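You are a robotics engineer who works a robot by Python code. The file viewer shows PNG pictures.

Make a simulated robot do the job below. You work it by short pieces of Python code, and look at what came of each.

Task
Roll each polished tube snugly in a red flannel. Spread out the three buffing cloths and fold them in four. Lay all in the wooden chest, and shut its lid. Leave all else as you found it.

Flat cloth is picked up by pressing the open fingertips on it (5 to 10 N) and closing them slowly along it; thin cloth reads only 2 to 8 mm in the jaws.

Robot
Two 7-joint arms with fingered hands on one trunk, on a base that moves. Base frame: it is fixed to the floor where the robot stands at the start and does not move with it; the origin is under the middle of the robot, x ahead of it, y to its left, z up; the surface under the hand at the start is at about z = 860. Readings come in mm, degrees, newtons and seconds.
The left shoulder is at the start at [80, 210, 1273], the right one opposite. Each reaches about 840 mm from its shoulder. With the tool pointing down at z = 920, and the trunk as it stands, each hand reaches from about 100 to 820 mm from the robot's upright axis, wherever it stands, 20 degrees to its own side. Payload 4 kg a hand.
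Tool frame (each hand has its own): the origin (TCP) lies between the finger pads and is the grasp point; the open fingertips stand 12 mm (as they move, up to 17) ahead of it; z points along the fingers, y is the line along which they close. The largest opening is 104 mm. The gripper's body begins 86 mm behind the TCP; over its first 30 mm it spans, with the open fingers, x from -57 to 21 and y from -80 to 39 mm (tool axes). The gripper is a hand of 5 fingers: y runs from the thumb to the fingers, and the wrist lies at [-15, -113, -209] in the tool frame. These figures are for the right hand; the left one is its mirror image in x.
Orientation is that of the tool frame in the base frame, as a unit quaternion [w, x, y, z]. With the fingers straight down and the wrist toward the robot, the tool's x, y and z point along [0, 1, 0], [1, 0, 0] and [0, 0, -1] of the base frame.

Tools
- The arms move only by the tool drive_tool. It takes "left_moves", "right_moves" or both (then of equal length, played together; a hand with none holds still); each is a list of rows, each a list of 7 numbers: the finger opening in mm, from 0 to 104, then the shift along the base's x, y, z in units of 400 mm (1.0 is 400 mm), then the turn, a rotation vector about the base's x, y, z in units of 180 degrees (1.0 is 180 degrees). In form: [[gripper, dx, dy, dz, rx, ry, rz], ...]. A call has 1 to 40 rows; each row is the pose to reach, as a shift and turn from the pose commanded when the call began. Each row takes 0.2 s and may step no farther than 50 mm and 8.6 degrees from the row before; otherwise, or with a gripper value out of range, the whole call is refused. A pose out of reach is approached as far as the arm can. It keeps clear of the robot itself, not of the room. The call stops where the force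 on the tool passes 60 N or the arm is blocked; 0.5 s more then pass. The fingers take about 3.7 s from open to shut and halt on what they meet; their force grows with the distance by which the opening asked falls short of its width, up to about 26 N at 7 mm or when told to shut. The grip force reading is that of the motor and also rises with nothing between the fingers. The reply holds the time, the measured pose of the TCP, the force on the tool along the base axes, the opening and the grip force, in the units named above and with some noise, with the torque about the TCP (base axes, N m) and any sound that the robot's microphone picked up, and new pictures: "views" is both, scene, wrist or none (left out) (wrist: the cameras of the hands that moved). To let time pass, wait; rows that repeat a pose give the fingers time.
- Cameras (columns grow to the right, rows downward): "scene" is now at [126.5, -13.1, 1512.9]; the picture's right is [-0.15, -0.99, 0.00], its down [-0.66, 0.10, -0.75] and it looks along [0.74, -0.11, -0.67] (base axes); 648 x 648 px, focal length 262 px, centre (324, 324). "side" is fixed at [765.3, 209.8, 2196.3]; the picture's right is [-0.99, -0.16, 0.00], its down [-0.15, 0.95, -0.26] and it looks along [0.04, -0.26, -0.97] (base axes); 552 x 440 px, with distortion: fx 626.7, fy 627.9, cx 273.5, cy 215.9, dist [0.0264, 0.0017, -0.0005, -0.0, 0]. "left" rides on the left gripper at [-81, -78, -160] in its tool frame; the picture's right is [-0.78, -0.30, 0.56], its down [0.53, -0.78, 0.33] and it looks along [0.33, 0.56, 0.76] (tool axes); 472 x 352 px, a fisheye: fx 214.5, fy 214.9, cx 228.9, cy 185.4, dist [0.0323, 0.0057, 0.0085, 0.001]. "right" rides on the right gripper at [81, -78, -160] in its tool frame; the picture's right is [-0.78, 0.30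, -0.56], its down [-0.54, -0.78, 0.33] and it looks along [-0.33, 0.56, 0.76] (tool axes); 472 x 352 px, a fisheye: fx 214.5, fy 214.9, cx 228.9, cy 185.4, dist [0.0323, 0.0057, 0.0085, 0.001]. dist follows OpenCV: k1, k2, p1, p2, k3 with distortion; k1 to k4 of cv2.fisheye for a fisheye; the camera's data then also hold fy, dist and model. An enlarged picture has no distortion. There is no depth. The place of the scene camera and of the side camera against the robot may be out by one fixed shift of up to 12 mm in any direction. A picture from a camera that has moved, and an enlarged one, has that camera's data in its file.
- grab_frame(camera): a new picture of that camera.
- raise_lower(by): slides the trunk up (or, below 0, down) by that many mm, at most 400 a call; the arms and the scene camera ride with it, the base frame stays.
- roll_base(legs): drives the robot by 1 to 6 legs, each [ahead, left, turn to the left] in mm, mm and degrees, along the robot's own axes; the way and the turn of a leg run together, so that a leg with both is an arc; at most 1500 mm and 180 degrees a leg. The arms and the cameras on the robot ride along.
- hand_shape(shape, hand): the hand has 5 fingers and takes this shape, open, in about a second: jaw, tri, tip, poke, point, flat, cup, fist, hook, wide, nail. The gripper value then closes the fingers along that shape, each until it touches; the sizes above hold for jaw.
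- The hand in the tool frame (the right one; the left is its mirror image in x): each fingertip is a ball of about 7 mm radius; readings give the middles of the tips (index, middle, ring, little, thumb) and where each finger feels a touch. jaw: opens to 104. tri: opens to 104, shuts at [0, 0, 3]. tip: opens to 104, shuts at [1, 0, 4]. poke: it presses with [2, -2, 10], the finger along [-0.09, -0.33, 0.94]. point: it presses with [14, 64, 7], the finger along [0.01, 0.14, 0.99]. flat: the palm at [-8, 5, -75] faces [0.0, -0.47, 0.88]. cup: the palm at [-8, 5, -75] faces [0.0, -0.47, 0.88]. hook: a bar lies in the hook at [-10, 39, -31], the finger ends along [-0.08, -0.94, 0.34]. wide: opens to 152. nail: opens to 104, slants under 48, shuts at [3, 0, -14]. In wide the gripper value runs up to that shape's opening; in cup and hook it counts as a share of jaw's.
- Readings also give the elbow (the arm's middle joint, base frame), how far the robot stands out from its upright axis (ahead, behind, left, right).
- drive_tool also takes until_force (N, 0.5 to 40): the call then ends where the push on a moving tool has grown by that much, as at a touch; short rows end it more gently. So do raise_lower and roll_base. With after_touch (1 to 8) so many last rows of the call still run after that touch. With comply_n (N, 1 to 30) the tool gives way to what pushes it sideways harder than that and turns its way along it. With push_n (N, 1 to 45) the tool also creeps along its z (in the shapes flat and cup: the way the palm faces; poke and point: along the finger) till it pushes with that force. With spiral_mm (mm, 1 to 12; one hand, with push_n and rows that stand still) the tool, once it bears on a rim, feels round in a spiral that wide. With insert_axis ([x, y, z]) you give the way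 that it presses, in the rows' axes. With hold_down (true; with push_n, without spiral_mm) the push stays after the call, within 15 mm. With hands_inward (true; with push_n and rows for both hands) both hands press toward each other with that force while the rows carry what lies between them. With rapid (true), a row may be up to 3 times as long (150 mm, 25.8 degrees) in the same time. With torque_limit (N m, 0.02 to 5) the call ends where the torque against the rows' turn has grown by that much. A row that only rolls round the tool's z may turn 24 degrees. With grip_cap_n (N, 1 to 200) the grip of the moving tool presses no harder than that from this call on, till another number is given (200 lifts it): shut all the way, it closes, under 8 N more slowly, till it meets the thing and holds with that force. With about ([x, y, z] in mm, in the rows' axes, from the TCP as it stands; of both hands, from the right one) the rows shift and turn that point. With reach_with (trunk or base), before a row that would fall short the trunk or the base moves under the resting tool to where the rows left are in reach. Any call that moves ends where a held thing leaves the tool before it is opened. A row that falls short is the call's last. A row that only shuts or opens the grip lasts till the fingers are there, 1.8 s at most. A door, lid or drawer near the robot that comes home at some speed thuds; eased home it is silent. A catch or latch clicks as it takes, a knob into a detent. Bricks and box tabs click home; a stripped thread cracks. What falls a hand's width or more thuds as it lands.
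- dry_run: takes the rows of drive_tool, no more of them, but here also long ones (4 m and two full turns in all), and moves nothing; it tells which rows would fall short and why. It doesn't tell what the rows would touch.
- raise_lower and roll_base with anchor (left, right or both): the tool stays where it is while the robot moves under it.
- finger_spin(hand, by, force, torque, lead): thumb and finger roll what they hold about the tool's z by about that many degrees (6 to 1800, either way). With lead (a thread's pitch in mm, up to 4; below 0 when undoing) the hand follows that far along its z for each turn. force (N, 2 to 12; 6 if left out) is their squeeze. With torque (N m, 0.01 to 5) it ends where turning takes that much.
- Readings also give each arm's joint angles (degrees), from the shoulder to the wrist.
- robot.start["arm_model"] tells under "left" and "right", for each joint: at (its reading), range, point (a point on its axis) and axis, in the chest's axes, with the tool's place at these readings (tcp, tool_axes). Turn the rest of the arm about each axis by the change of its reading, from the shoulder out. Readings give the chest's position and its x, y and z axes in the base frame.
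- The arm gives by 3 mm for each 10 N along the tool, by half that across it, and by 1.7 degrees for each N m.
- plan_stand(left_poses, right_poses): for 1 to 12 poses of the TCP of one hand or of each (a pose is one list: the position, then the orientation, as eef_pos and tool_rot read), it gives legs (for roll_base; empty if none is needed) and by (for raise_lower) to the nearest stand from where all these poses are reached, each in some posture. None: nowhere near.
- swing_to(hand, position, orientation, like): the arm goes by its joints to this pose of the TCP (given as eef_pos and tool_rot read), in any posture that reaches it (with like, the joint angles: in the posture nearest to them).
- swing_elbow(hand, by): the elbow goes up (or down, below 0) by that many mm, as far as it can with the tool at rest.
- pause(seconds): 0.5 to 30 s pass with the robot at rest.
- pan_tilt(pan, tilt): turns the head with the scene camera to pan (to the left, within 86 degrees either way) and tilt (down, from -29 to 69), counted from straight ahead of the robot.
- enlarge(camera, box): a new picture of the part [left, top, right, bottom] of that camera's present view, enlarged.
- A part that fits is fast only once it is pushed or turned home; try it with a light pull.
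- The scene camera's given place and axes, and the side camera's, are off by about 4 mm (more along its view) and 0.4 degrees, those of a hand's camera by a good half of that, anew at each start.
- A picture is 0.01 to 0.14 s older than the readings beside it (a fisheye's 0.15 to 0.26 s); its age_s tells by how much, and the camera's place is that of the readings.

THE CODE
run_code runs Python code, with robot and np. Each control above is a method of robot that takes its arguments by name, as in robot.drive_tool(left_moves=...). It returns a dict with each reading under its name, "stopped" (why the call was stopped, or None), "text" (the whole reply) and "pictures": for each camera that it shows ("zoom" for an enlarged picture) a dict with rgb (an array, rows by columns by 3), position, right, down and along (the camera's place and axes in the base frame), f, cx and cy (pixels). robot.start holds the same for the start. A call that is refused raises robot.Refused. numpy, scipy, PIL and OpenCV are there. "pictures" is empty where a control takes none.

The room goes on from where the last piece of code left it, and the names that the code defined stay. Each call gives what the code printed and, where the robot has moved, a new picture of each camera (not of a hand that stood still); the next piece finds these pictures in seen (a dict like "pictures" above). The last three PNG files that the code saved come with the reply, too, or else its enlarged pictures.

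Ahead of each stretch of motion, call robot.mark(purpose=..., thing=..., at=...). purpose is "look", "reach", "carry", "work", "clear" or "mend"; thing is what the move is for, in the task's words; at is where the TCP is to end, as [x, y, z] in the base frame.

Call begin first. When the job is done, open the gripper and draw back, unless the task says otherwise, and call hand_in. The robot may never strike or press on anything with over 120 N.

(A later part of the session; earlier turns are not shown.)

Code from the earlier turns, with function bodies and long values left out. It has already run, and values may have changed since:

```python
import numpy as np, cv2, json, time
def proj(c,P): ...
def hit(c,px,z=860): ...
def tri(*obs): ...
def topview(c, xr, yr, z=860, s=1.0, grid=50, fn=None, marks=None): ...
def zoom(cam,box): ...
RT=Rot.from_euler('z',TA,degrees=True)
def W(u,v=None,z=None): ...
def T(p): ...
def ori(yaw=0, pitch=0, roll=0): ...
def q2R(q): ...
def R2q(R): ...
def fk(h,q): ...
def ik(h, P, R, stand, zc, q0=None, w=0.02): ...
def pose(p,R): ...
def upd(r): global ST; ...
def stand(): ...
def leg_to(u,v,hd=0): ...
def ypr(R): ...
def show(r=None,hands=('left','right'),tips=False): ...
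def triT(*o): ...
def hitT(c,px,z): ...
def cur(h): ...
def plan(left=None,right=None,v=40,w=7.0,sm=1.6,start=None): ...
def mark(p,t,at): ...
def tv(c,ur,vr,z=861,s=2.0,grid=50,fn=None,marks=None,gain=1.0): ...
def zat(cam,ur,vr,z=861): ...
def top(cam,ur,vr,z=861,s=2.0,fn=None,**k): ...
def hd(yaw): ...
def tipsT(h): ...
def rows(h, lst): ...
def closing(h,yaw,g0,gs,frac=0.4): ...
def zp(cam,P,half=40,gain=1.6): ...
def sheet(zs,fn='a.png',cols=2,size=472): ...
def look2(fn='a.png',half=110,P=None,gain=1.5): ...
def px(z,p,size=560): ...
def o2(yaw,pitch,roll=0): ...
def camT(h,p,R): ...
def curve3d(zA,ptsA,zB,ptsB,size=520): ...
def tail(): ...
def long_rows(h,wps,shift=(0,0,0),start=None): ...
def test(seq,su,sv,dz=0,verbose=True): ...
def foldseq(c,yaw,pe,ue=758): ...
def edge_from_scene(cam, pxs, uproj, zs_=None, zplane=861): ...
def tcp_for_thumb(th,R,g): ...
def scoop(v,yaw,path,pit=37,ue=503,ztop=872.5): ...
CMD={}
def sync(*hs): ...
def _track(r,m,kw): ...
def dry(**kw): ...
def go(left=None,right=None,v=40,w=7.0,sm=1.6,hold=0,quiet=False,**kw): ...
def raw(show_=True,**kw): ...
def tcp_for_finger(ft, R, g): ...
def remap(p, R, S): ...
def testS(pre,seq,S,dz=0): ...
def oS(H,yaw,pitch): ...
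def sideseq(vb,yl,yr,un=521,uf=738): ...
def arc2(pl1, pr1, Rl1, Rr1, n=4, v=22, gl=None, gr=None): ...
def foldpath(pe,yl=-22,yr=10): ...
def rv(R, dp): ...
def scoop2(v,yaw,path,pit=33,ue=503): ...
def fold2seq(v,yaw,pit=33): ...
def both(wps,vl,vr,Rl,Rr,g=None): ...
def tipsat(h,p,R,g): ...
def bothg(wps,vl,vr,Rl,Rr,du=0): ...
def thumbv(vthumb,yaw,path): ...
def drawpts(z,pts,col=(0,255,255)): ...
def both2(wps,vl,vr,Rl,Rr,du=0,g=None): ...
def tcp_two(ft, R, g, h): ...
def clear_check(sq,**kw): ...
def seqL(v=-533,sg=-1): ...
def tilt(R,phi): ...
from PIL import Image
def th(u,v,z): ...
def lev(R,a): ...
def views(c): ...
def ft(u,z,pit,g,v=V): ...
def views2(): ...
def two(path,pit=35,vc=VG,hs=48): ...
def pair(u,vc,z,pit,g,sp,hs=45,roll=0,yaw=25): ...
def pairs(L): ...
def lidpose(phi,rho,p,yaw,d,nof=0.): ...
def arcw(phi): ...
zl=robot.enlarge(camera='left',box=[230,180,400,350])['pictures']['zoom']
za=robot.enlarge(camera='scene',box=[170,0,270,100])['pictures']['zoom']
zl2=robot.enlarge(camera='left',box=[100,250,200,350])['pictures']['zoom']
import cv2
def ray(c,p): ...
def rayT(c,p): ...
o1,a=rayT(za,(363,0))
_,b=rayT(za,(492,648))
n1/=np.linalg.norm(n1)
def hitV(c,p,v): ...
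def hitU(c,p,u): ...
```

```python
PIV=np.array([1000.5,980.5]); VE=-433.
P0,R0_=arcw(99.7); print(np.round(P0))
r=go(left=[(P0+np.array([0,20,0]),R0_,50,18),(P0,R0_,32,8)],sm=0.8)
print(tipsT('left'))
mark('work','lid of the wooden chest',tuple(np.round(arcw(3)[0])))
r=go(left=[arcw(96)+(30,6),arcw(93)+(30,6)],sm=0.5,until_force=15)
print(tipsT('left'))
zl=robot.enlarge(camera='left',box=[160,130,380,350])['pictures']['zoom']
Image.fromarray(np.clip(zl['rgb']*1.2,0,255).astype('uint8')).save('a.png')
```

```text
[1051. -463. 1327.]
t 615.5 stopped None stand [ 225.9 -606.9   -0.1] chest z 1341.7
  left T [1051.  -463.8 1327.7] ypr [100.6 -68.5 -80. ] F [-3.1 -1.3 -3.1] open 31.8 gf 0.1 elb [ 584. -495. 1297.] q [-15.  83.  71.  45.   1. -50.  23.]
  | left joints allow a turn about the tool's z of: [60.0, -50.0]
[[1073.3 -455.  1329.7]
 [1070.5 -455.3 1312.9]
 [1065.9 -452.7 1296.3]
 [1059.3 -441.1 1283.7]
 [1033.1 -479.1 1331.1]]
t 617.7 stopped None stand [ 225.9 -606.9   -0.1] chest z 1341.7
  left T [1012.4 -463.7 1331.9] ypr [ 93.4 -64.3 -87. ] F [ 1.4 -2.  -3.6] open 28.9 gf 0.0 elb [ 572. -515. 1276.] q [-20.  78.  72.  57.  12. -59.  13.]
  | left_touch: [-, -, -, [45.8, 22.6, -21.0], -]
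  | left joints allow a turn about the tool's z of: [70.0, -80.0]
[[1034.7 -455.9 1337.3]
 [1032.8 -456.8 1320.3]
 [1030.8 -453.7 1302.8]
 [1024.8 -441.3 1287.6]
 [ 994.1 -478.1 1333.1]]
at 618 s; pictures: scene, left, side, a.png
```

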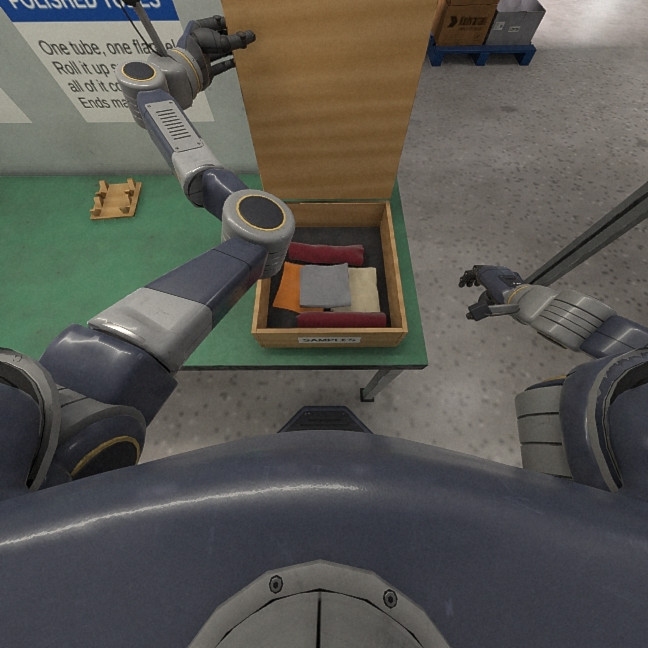

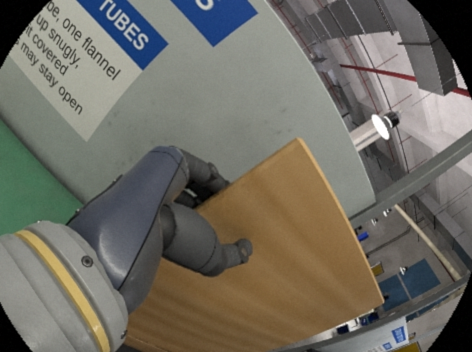

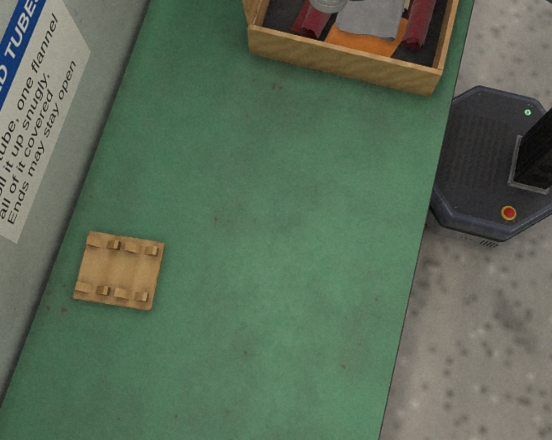

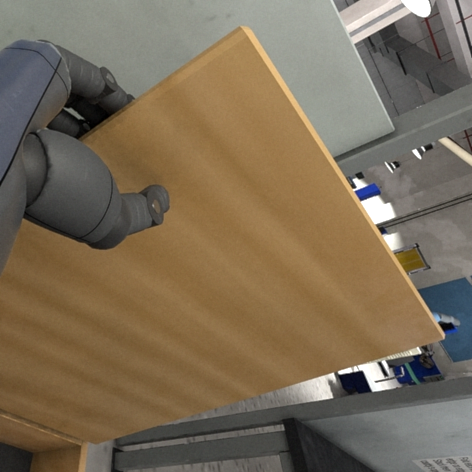

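```python
def arc(phis,gs,sp): return [arcw(a)+(g,s) for a,g,s in zip(phis,gs,sp)]
A1=arc((88,82,75,68,61,54),(27,24,22,22,22,22),(14,20,24,24,24,20))
A2=arc((47,40,33,26,19,13,8,5),(22,21,20,20,20,20,20,20),(24,24,24,24,22,18,12,7))
m=plan(start=CMD,sm=0.8,left=A1+A2); print(len(m['left_moves'])); t=robot.dry_run(**m)['text']; print(t[:200])
assert 'every row is in reach' in t
r=go(left=A1,sm=0.8)
print(tipsT('left'))
zl=robot.enlarge(camera='left',box=[160,130,380,350])['pictures']['zoom']
Image.fromarray(np.clip(zl['rgb']*1.2,0,255).astype('uint8')).save('a.png')
```

```text
30
every row is in reach
left fingertips at the last pose, as now bent (base frame): [[572.0, -543.0, 1023.0], [589.0, -539.0, 1022.0], [605.0, -532.0, 1022.0], [618.0, -519.0, 1032.0], [568.0, -514.0, 9
t 620.9 stopped None stand [ 225.9 -606.9   -0.1] chest z 1342.5
  left T [ 781.8 -458.3 1270.1] ypr [-75.1  76.7 -53.3] F [-1.9 -1.7 -1.9] open 21.8 gf 0.0 elb [ 522. -494. 1160.] q [ -19.   54.   72.   82.   57. -107.  -20.]
  | left_touch: [-, -, -, -, [0.0, -12.1, 3.2]]
  | left joints allow a turn about the tool's z of: [70.0, -170.0]
[[ 793.1 -463.2 1284.2]
 [ 802.6 -460.7 1271.2]
 [ 812.9 -454.2 1260.1]
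 [ 822.1 -441.  1250.8]
 [ 766.1 -460.4 1258.9]]
at 621 s; pictures: scene, left, side, a.png
```

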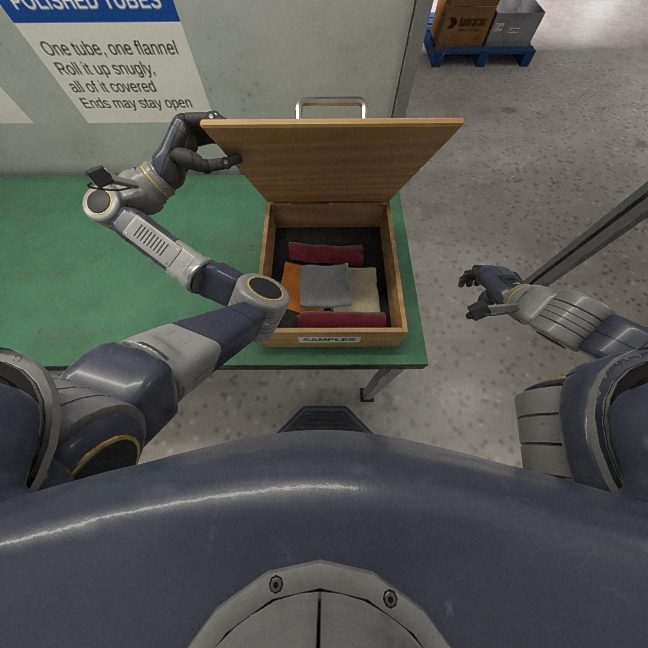

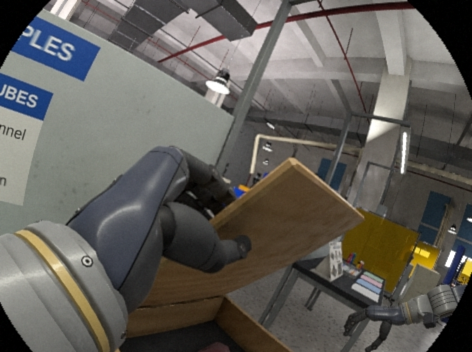

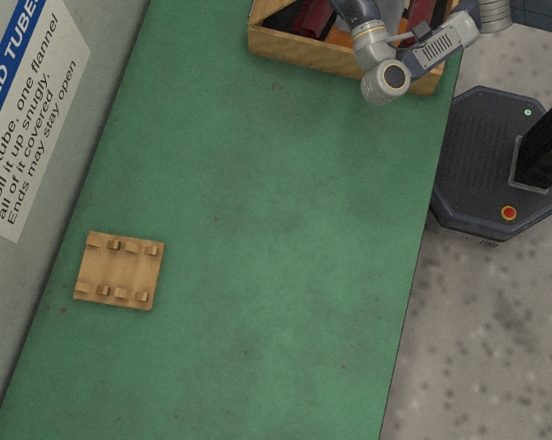

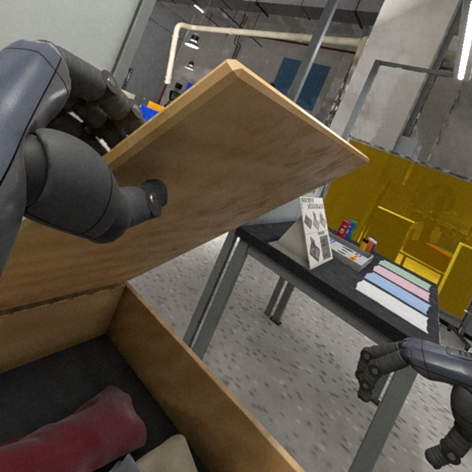

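```python
AL=arc((47,40,33,26,19,13,9.5,8),(22,21,20,20,20,20,20,20),(24,24,24,24,22,18,10,6))
Rh=ori(0,18)
AR=[((605,-938,1060),ori(0,9),58,40),((598,-940,1100),ori(0,11),56,40),((590,-938,1145),ori(0,13),54,40),((585,-920,1190),ori(0,15),52,40),((585,-860,1215),Rh,50,40),((590,-760,1200),Rh,48,40),((595,-660,1170),Rh,46,40),((598,-618,1150),Rh,44,24)]
m=plan(start=CMD,sm=0.8,left=AL,right=AR); print(len(m['left_moves'])); t=robot.dry_run(**m)['text']; print(t[:300])
pl=[T(W(*CMD['left'][0]))+RT.inv().apply(np.array(a[1:4])*400) for a in m['left_moves']]
pr=[CMD['right'][0]+RT.inv().apply(np.array(a[1:4])*400) for a in m['right_moves']]
for a,b in zip(pl,pr):
    phi=np.degrees(np.arctan2(a[2]-PIV[1],PIV[0]-a[0]))+1
    f=np.radians(phi); print(round(phi),np.round(b),'right above lid plane',round((b[0]-PIV[0])*np.sin(f)+(b[2]-PIV[1])*np.cos(f)))
```

```text
18
right hand would fall short: row 5, 6, 7, 8, 9, 10, 11, 12, 13, 14, 15, 16, 17, 18 (row 5: the arm would meet the robot's body; short by 10.0 mm and 0.0 degrees; another posture of the arm reaches the last pose; with reach_with the robot looks for a place from which the rows are in reach)
left finge
52 [ 608. -936. 1043.] right above lid plane -269
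48 [ 606. -938. 1056.] right above lid plane -243
44 [ 602. -939. 1074.] right above lid plane -212
41 [ 599. -940. 1095.] right above lid plane -176
37 [ 595. -939. 1118.] right above lid plane -136
34 [ 591. -938. 1141.] right above lid plane -93
30 [ 588. -930. 1165.] right above lid plane -47
26 [ 585. -920. 1187.] right above lid plane 0
23 [ 585. -894. 1201.] right above lid plane 39
20 [ 585. -866. 1212.] right above lid plane 76
17 [ 586. -830. 1211.] right above lid plane 96
15 [ 588. -793. 1205.] right above lid plane 109
13 [ 590. -755. 1198.] right above lid plane 119
12 [ 592. -718. 1187.] right above lid plane 119
10 [ 594. -681. 1176.] right above lid plane 119
9 [ 596. -651. 1166.] right above lid plane 117
9 [ 597. -630. 1156.] right above lid plane 113
8 [ 598. -618. 1150.] right above lid plane 110
at 621 s; pictures: scene, side
```

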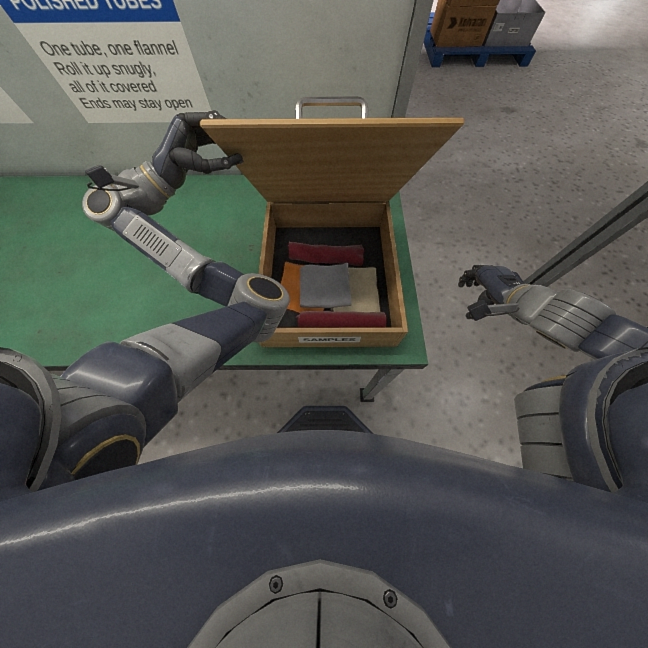

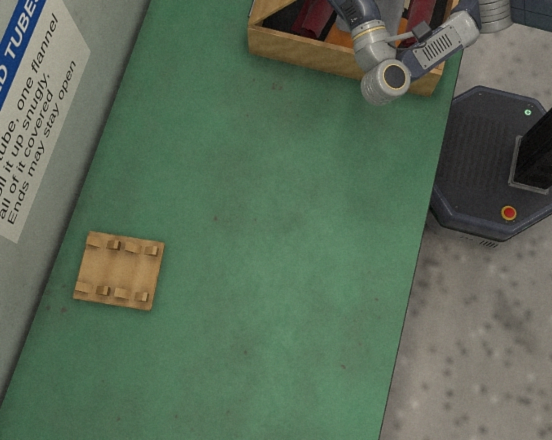

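```python
def mkAR(pit,uf,zf):
    Rh=ori(0,pit)
    return [((630,-940,1035),ori(0,9),58,40),((655,-945,1040),ori(0,12),56,40),((680,-945,1055),ori(0,15),54,40),((700,-935,1085),ori(0,18),52,40),((700,-880,1125),ori(0,(18+pit)/2),50,40),((670,-780,1145),Rh,48,40),((630,-670,1135),Rh,46,40),((uf,-620,zf),Rh,44,24)]
for pit,uf,zf in ((20,605,1125),(32,595,1120),(42,585,1112),(8,612,1128)):
    AR=mkAR(pit,uf,zf)
    m=plan(start=CMD,sm=0.8,left=AL,right=AR); t=robot.dry_run(**m)['text']; print(pit,len(m['left_moves']),t.split('\n')[0][:260])
```

```text
20 19 every row is in reach
32 19 every row is in reach
42 19 every row is in reach
8 19 every row is in reach
at 621 s; pictures: scene, side
```

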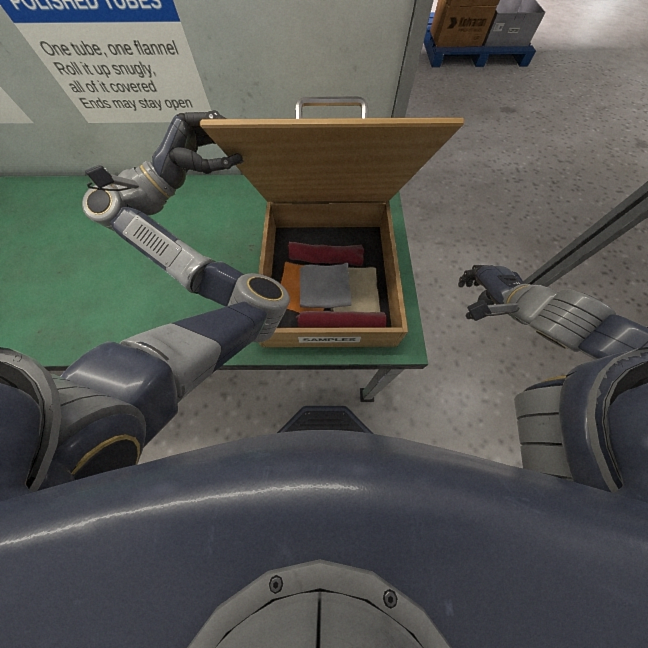

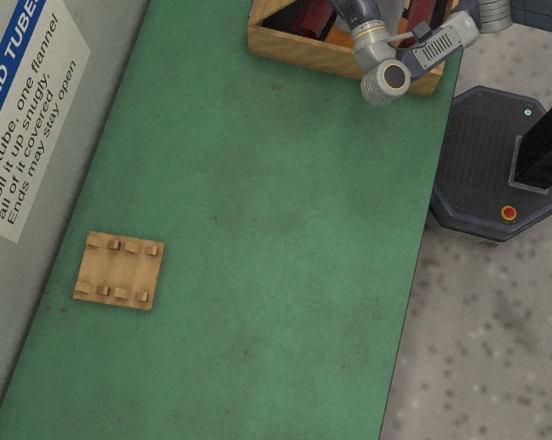

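```python
AR=mkAR(20,603,1128)
AR=[((p[0],p[1]-(15 if i<4 else 0),p[2]),R,g,s) for i,(p,R,g,s) in enumerate(AR)]
m=plan(start=CMD,sm=0.8,left=AL,right=AR); t=robot.dry_run(**m)['text']; assert 'every row is in reach' in t
r=go(left=AL,right=AR,sm=0.8)
print(tipsT('left')[[0,4]])
zl=robot.enlarge(camera='left',box=[220,120,440,340])['pictures']['zoom']
zr=robot.enlarge(camera='right',box=[100,170,280,350])['pictures']['zoom']
Image.fromarray(np.hstack([np.clip(z['rgb']*1.3,0,255).astype('uint8') for z in (zl,zr)])).save('a.png')
zd=robot.enlarge(camera='side',box=[360,0,480,100])['pictures']['zoom']
Image.fromarray(np.clip(zd['rgb']*1.3,0,255).astype('uint8')).save('b.png')
```

```text
t 625.9 stopped None stand [ 225.9 -606.9   -0.1] chest z 1343.2
  left T [ 629.4 -456.8 1027.5] ypr [-69.8  50.5  -7.8] F [-1.4  0.  -4. ] open 20.1 gf 0.0 elb [ 328. -413. 1044.] q [  -4.    8.   42.   86.   83. -107.  -82.]
  right T [ 603.  -620.2 1128.1] ypr [-0.  19.9  0.1] F [-1.7 -0.2 -1.2] open 43.6 gf 0.1 elb [ 586. -888. 1271.] q [  10.   75.  -99.  128.   19. -115.  106.]
  | left_touch: [[-6.1, 11.6, 8.0], [13.3, 13.9, 10.7], -, -, [-1.4, -20.5, -17.2]]
  | left joints allow a turn about the tool's z of: [10.0, -150.0]
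  | right joints allow a turn about the tool's z of: [0.0, -60.0]
[[ 629.2 -471.6 1039.8]
 [ 623.4 -448.1 1011.3]]
at 626 s; pictures: scene, right, left, side, a.png, b.png
```

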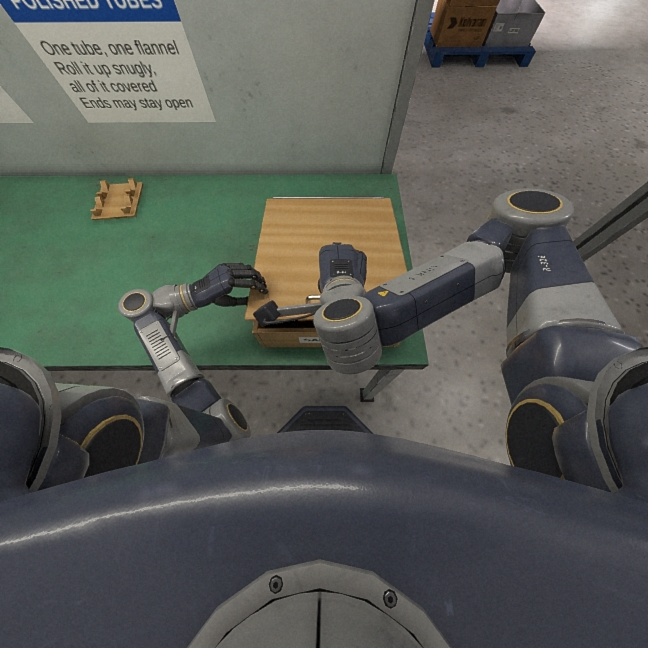

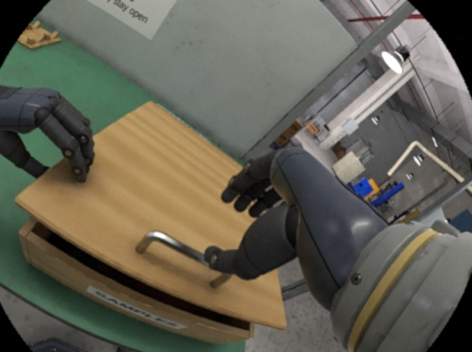

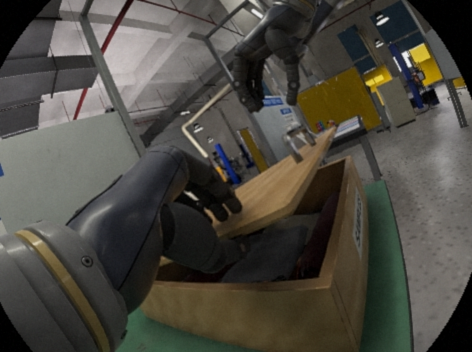

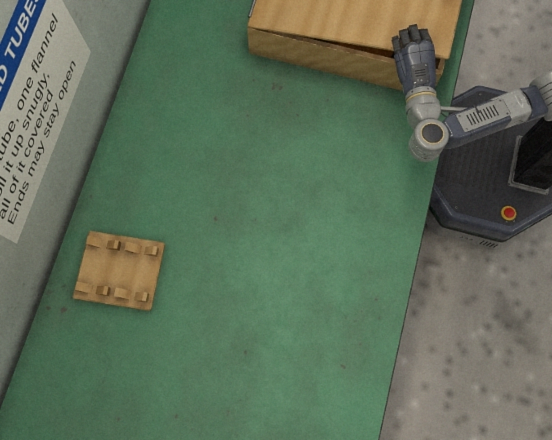

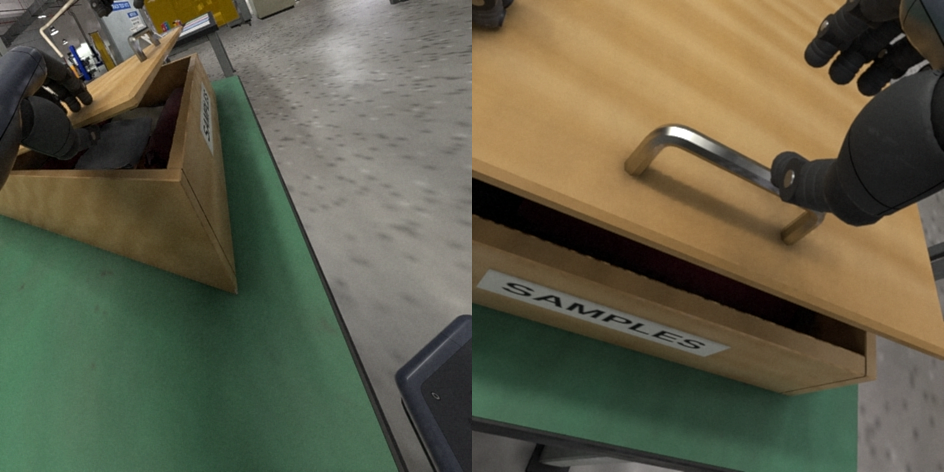

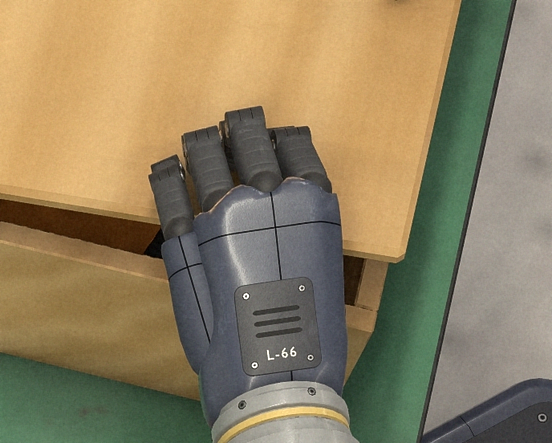

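```python
zl=robot.enlarge(camera='left',box=[270,110,340,180])['pictures']['zoom']
zr=robot.enlarge(camera='right',box=[125,205,245,325])['pictures']['zoom']
Image.fromarray(np.hstack([np.clip(z['rgb']*1.3,0,255).astype('uint8') for z in (zl,zr)])).save('a.png')
zs=robot.enlarge(camera='scene',box=[285,270,345,330])['pictures']['zoom']
Image.fromarray(np.clip(zs['rgb']*1.3,0,255).astype('uint8')).save('b.png')
```

```text
at 626 s; pictures: a.png, b.png
```

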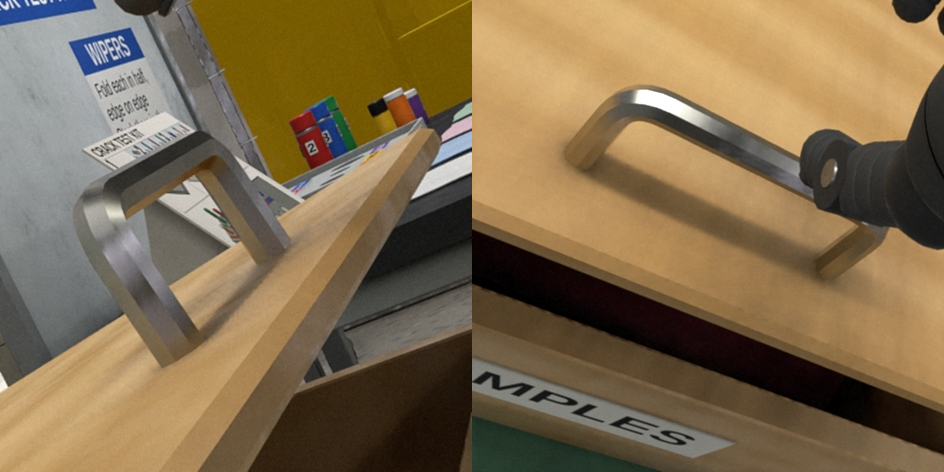

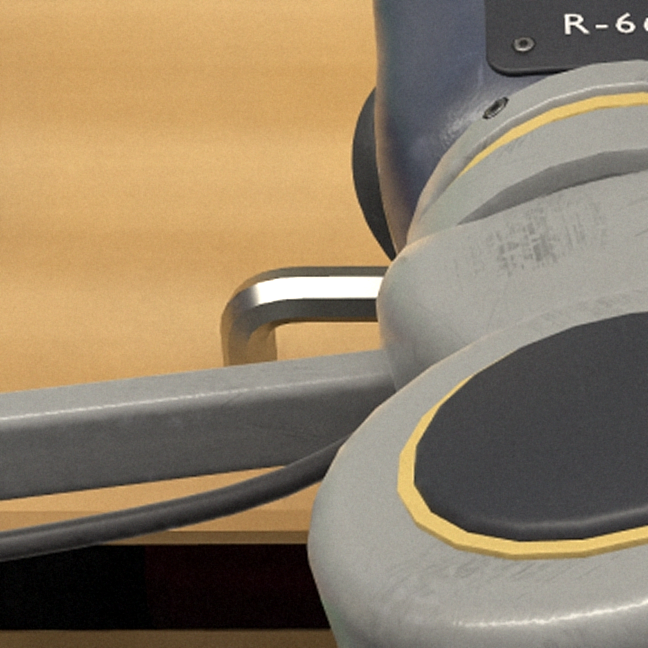

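```python
def tri2(*obs):
    A=np.zeros((3,3)); b=np.zeros(3)
    for c,p in obs:
        o,d=rayT(c,p); M=np.eye(3)-np.outer(d,d); A+=M; b+=M@o
    X=np.linalg.solve(A,b); return np.round(X,1),[round(float(np.linalg.norm(np.cross(X-rayT(c,p)[0],rayT(c,p)[1]))),1) for c,p in obs]
print('left post foot',tri2((zl,(181,352)),(zr,(580-472,156))))
print('right post foot',tri2((zl,(272,254)),(zr,(828-472,268))))
print('left bend',tri2((zl,(103,205)),(zr,(637-472,105))))
print('right bend',tri2((zl,(208,153)),(zr,(872-472,225))))
print('lid FR corner', hitV(zl,(433,132),-812))
```

```text
left post foot (array([ 589.4, -573.9, 1039.3]), [0.3, 0.3])
right post foot (array([ 589.8, -674.1, 1038.7]), [0.4, 0.4])
left bend (array([ 591.6, -576.6, 1074.7]), [0.4, 0.4])
right bend (array([ 592.2, -668.6, 1071.9]), [0.5, 0.5])
lid FR corner [ 559.1 -812.  1038.3]
at 626 s; pictures: none, as the robot has not moved
```

```python
Rh=ori(0,20); HV=-613
g1=[((597,HV,1095),Rh,40,12),((594.5,HV,1076),Rh,30,6),((594.5,HV,1075),Rh,0,3)]
def barpose(phi):
    f=np.radians(phi); c=PIV+416.4*np.array([-np.cos(f),np.sin(f)])+33.9*np.array([np.sin(f),np.cos(f)])
    return np.array([c[0]+0.5,HV,c[1]-2]),ori(0,20+(8.7-phi))
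print(barpose(8.7)[0],barpose(0)[0])
m=plan(start=CMD,sm=0.6,right=g1+[barpose(4)+(0,10),barpose(0)+(0,10)]); t=robot.dry_run(**m)['text']; print(t.split('\n')[0][:260])
assert 'every row is in reach' in t
mark('reach','handle of the chest lid',(594,HV,1075))
r=go(right=g1,sm=0.6,hold=2,grip_cap_n=15)
zr=robot.enlarge(camera='right',box=[120,150,320,350])['pictures']['zoom']
zl=robot.enlarge(camera='left',box=[240,80,360,200])['pictures']['zoom']
Image.fromarray(np.hstack([np.clip(z['rgb']*1.3,0,255).astype('uint8') for z in (zl,zr)])).save('a.png')
```

```text
[ 594.51888734 -613.         1074.99494831] [ 584.6 -613.  1012.4]
every row is in reach
t 629.6 stopped None stand [ 225.9 -606.9   -0.1] chest z 1342.6
  right T [ 592.8 -612.8 1075.6] ypr [-0.  19.9  0.1] F [-3.3 -1.   0. ] open 12.3 gf 15.2 elb [ 581. -879. 1248.] q [   8.   70. -110.  124.   11. -112.  112.]
  | left_mean force: [-1.44, 0.17, -4.61]
  | left_touch: [-, [14.2, 13.9, 9.2], -, -, [-1.6, -19.9, -16.6]]
  | right_mean force: [-3.39, -0.58, 0.02]
  | right_touch: [[5.6, 6.0, 3.2], [-11.8, 7.0, 1.4], [-27.7, 7.4, 1.1], -, [0.0, -3.6, 1.5]]
  | right joints allow a turn about the tool's z of: [0.0, -70.0]
at 630 s; pictures: scene, right, side, a.png
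```

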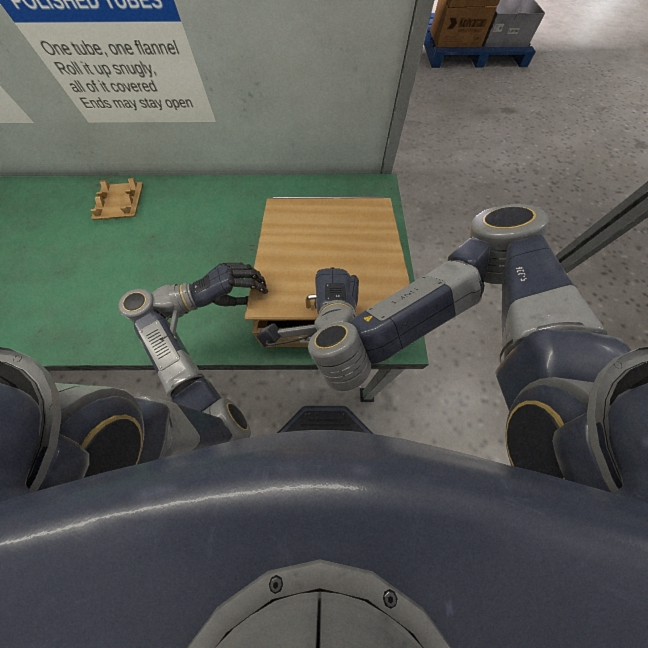

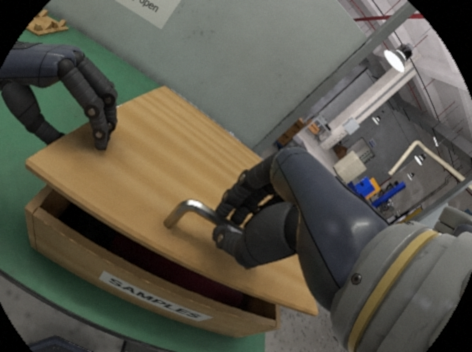

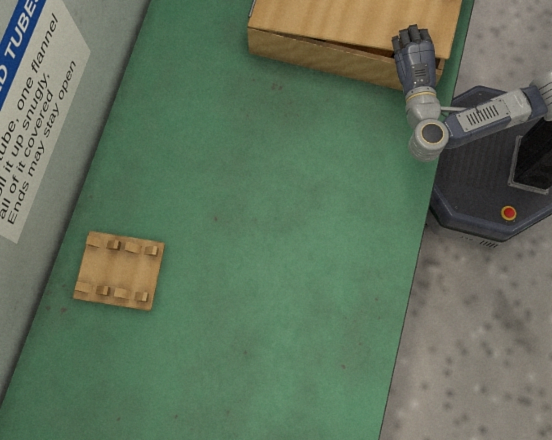

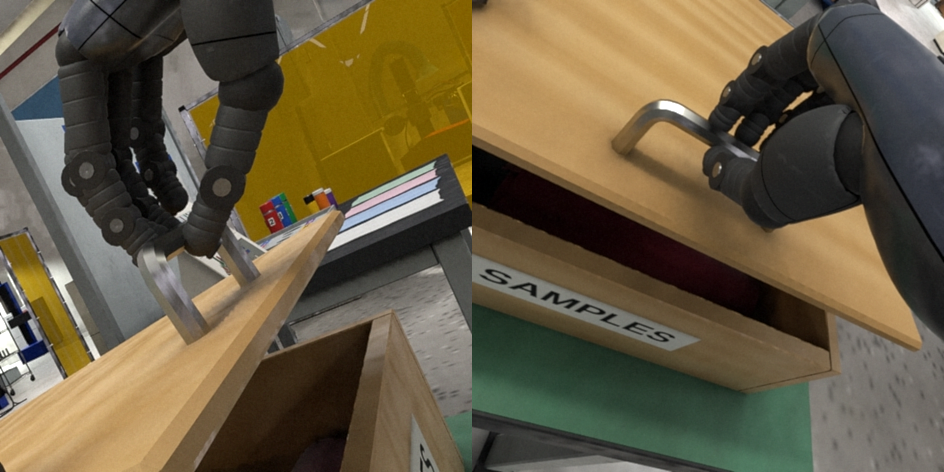

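```python
PL,RLc=cur('left')[0],CMD['left'][1]
PL=CMD['left'][0]
mark('clear','lid of the wooden chest',(560,-300,1060))
sqL=[(PL+np.array([-1,3,0]),RLc,42,2),(PL+np.array([-18,55,2]),RLc,56,14),(np.array([575,-310,1055.]),ori(-50,42),72,28)]
m=plan(start=CMD,sm=0.6,left=sqL); t=robot.dry_run(**m)['text']; print(np.round(m['left_moves'])[:,0],t.split('\n')[0][:260])
assert 'every row is in reach' in t
r=go(left=sqL,sm=0.6)
mark('work','lid of the wooden chest',(584,HV,1012))
r=go(right=[barpose(4.5)+(0,9),barpose(1.6)+(0,6)],sm=0.6)
r=go(right=[barpose(0)+(0,2.5),barpose(-0.9)+(0,2)],sm=0.3,until_force=8)
print(r['text'][-300:])
zl=robot.enlarge(camera='left',box=[200,100,440,340])['pictures']['zoom']
zr=robot.enlarge(camera='right',box=[20,140,220,340])['pictures']['zoom']
Image.fromarray(np.hstack([np.clip(z['rgb']*1.3,0,255).astype('uint8') for z in (zl,zr)])).save('a.png')
zd=robot.enlarge(camera='side',box=[340,0,480,110])['pictures']['zoom']
Image.fromarray(np.clip(zd['rgb']*1.3,0,255).astype('uint8')).save('b.png')
```

```text
[26. 32. 38. 43. 47. 50. 54. 57. 62. 66. 70. 72.] every row is in reach
t 633.9 stopped None stand [ 225.9 -606.9   -0.1] chest z 1342.9
  left T [ 575.3 -310.7 1055.5] ypr [-50.1  42.   -0.1] F [-1.1 -1.8 -1. ] open 71.8 gf 0.1 elb [ 312. -385. 1043.] q [  59.    7.    4.   97.   84. -115.  -79.]
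  | right_touch: [[6.9, 6.6, 3.6], [-11.9, 6.2, 3.2], [-27.8, 5.1, 1.1], -, [-0.1, -5.1, 2.0]]
  | left joints allow a turn about the tool's z of: [0.0, -140.0]
t 636.0 stopped None stand [ 225.9 -606.9   -0.1] chest z 1342.5
  right T [ 584.1 -613.  1023.4] ypr [ 0.2 27.   0.1] F [-3.6  1.9  0.2] open 12.2 gf 15.3 elb [ 575. -856. 1222.] q [   4.   64. -125.  118.   -3. -114.  122.]
  | right_touch: [[6.3, 5.6, 3.9], [-9.2, 6.2, 2.6], [-28.7, 5.5, 2.1], -, [0.3, -5.2, 1.7]]
  | right joints allow a turn about the tool's z of: [0.0, -90.0]
t 638.3 stopped None stand [ 226.  -606.9   -0.1] chest z 1342.5
  right T [ 586.5 -613.5 1007.3] ypr [ 0.1 29.6 -0.4] F [ 6.1 -1.1  1.3] open 10.7 gf 14.8 elb [ 572. -848. 1212.] q [   3.   62. -128.  114.   -6. -115.  124.]
  | right_touch: [[4.8, 7.3, -4.4], -, [-26.0, 9.0, -5.6], [-42.6, 10.0, -11.1], [1.3, 0.2, -5.0]]
  | right joints allow a turn about the tool's z of: [0.0, -110.0]
0, -110.0]
trunk travel left (down, up): [-718.0, 122.0]
robot x, y, heading: [158.0, -628.0, -6.4]
stands out: [430.0, 270.0, 540.0, 310.0]
chest position: [158.3, -628.2, 1342.5]
chest axes: [[0.9938, -0.1115, -0.0026], [0.1115, 0.9938, -0.0009], [0.0027, 0.0006, 1.0]]
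head pan, tilt: [-0.1, 65.9]
at 638 s; pictures: scene, right, left, side, a.png, b.png
```

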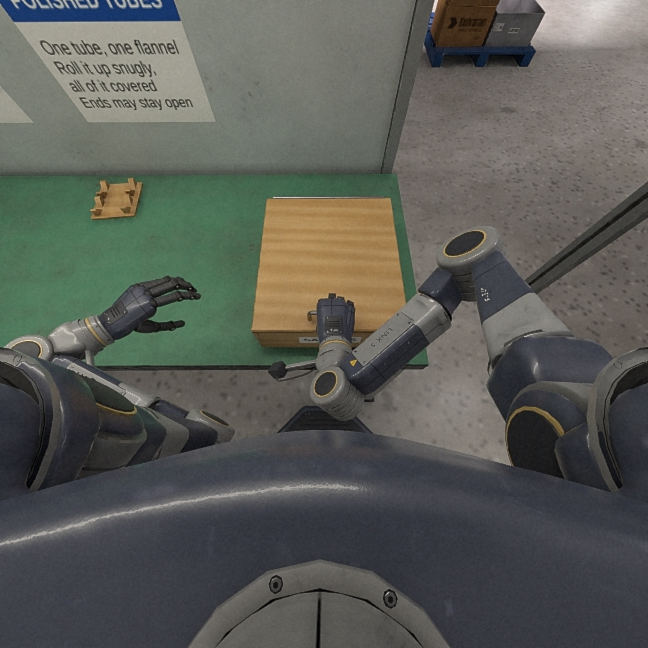

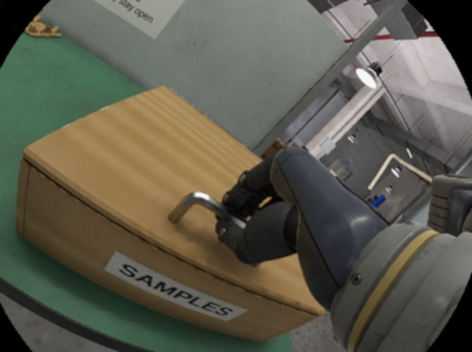

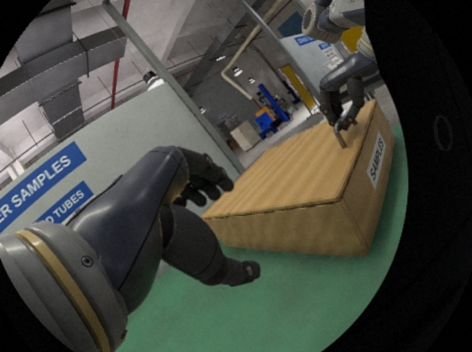

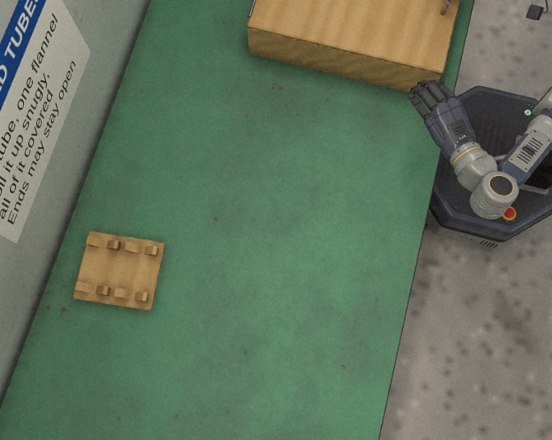

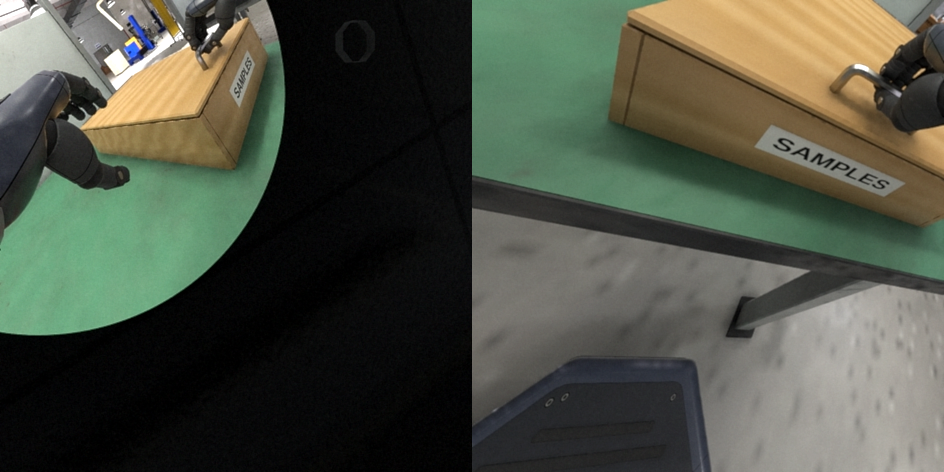

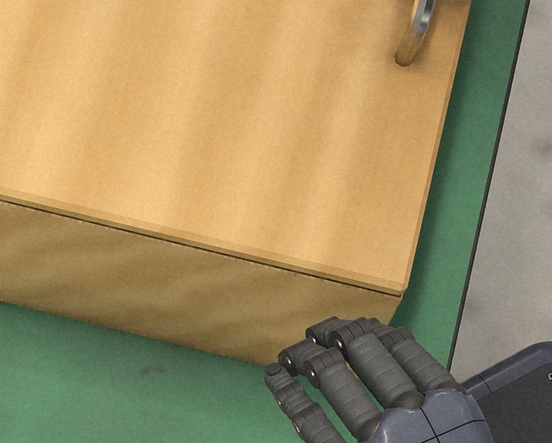

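```python
PR,RRc=CMD['right']
PLc,RLc=CMD['left']
sq={'right':[(PR+np.array([0,0,3]),RRc,36,1),((585,-618,1055),ori(0,28),50,14),((590,-720,1085),ori(4,28),66,32),((590,-860,1080),ori(10,30),80,36)],
    'left':[(PLc+np.array([0,8,1]),ori(-46,41),74,2),((574,-290,1058),ori(-38,39),76,14),((574,-275,1062),ori(-28,36),78,20),((575,-260,1065),ori(-18,33),80,20)]}
m=plan(start=CMD,sm=0.8,**sq); t=robot.dry_run(**m)['text']; print(np.round(m['right_moves'])[:,0],t.split('\n')[0][:260])
assert 'every row is in reach' in t
mark('clear','lid of the wooden chest',(590,-860,1080))
r=go(**sq,sm=0.8)
zl=robot.enlarge(camera='left',box=[290,130,450,290])['pictures']['zoom']
zr=robot.enlarge(camera='right',box=[40,120,260,340])['pictures']['zoom']
Image.fromarray(np.hstack([np.clip(z['rgb']*1.3,0,255).astype('uint8') for z in (zl,zr)])).save('a.png')
zs=robot.enlarge(camera='scene',box=[230,175,430,375])['pictures']['zoom']
Image.fromarray(np.clip(zs['rgb']*1.2,0,255).astype('uint8')).save('b.png')
zd=robot.enlarge(camera='side',box=[235,0,475,110])['pictures']['zoom']
Image.fromarray(np.clip(zd['rgb']*1.3,0,255).astype('uint8')).resize((1104,886),Image.LANCZOS).save('c.png')
```

```text
[ 6. 12. 17. 23. 29. 35. 39. 43. 47. 51. 56. 61. 65. 69. 72. 76. 79. 80.] every row is in reach
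t 644.3 stopped None stand [ 225.9 -606.9   -0.1] chest z 1340.4
  left T [ 574.8 -260.9 1064.9] ypr [-18.   33.1  -0.1] F [-1.2 -1.1 -1.3] open 80.5 gf 0.1 elb [ 288. -433. 1042.] q [ 63.  -4.   8. 116.  72. -96. -68.]
  right T [ 589.5 -860.1 1079.8] ypr [10.  29.8  0. ] F [-2.3 -0.2 -0.3] open 79.2 gf 0.1 elb [  254. -1113.  1379.] q [  97.   94. -145.  136.  -53.  -39.  122.]
  | left joints allow a turn about the tool's z of: [200.0, -130.0]
  | right joints allow a turn about the tool's z of: [130.0, -30.0]
at 644 s; pictures: scene, right, left, side, a.png, b.png, c.png
```

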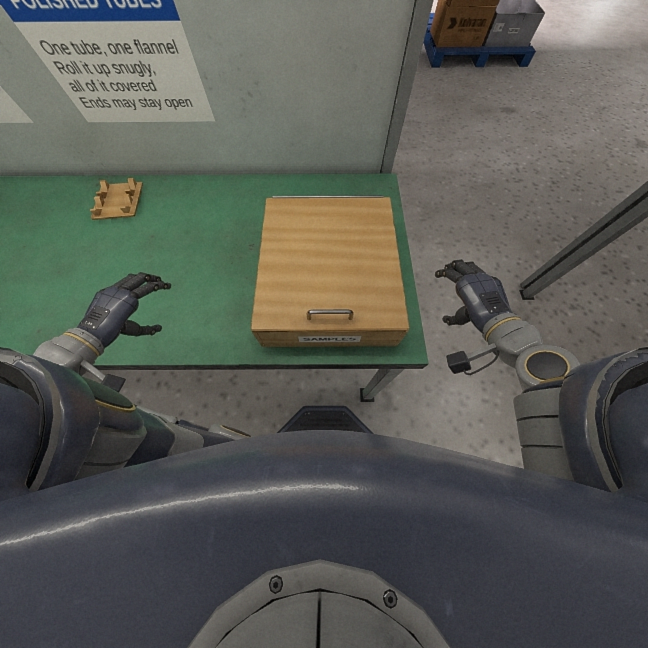

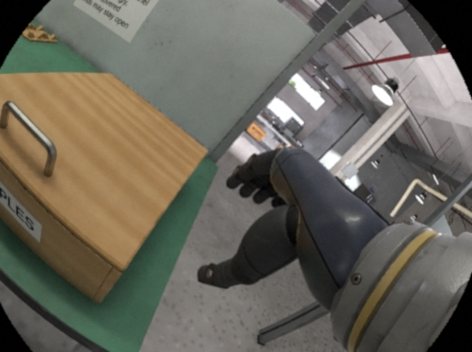

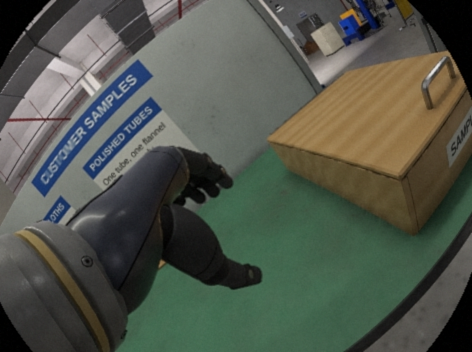

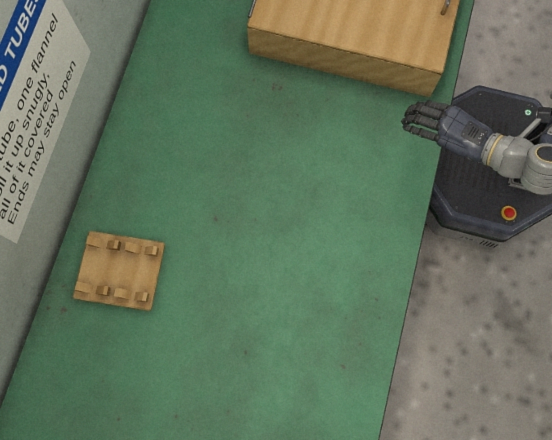

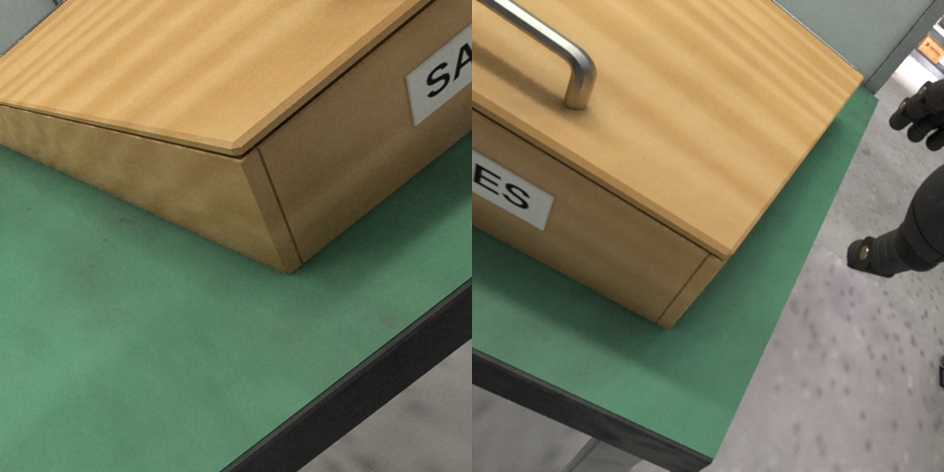

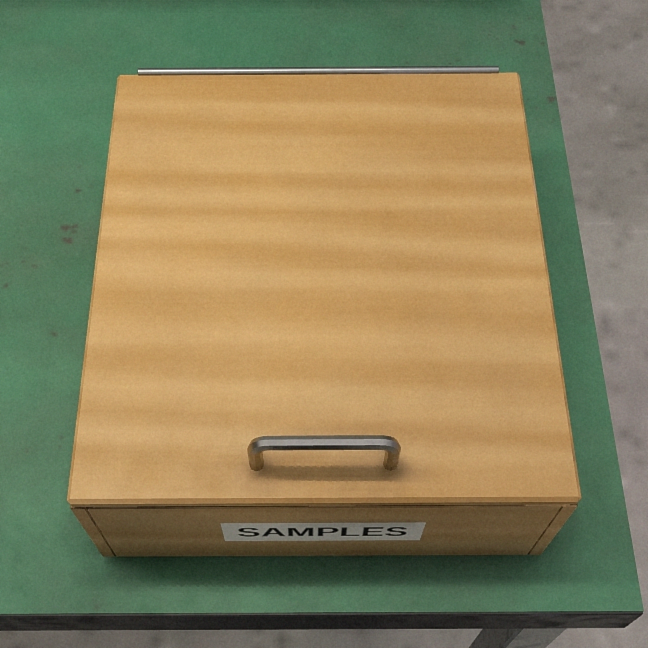

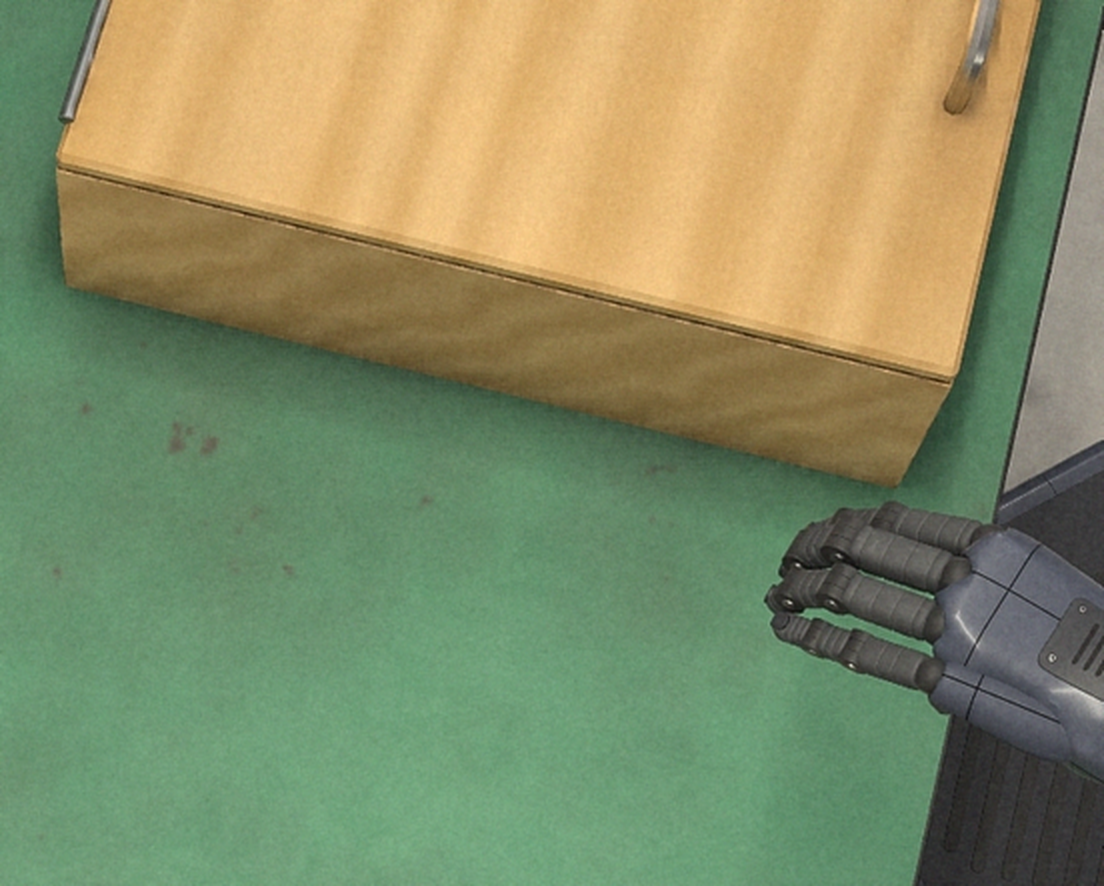

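Request:
hand_in()

```text
Handed in.
```

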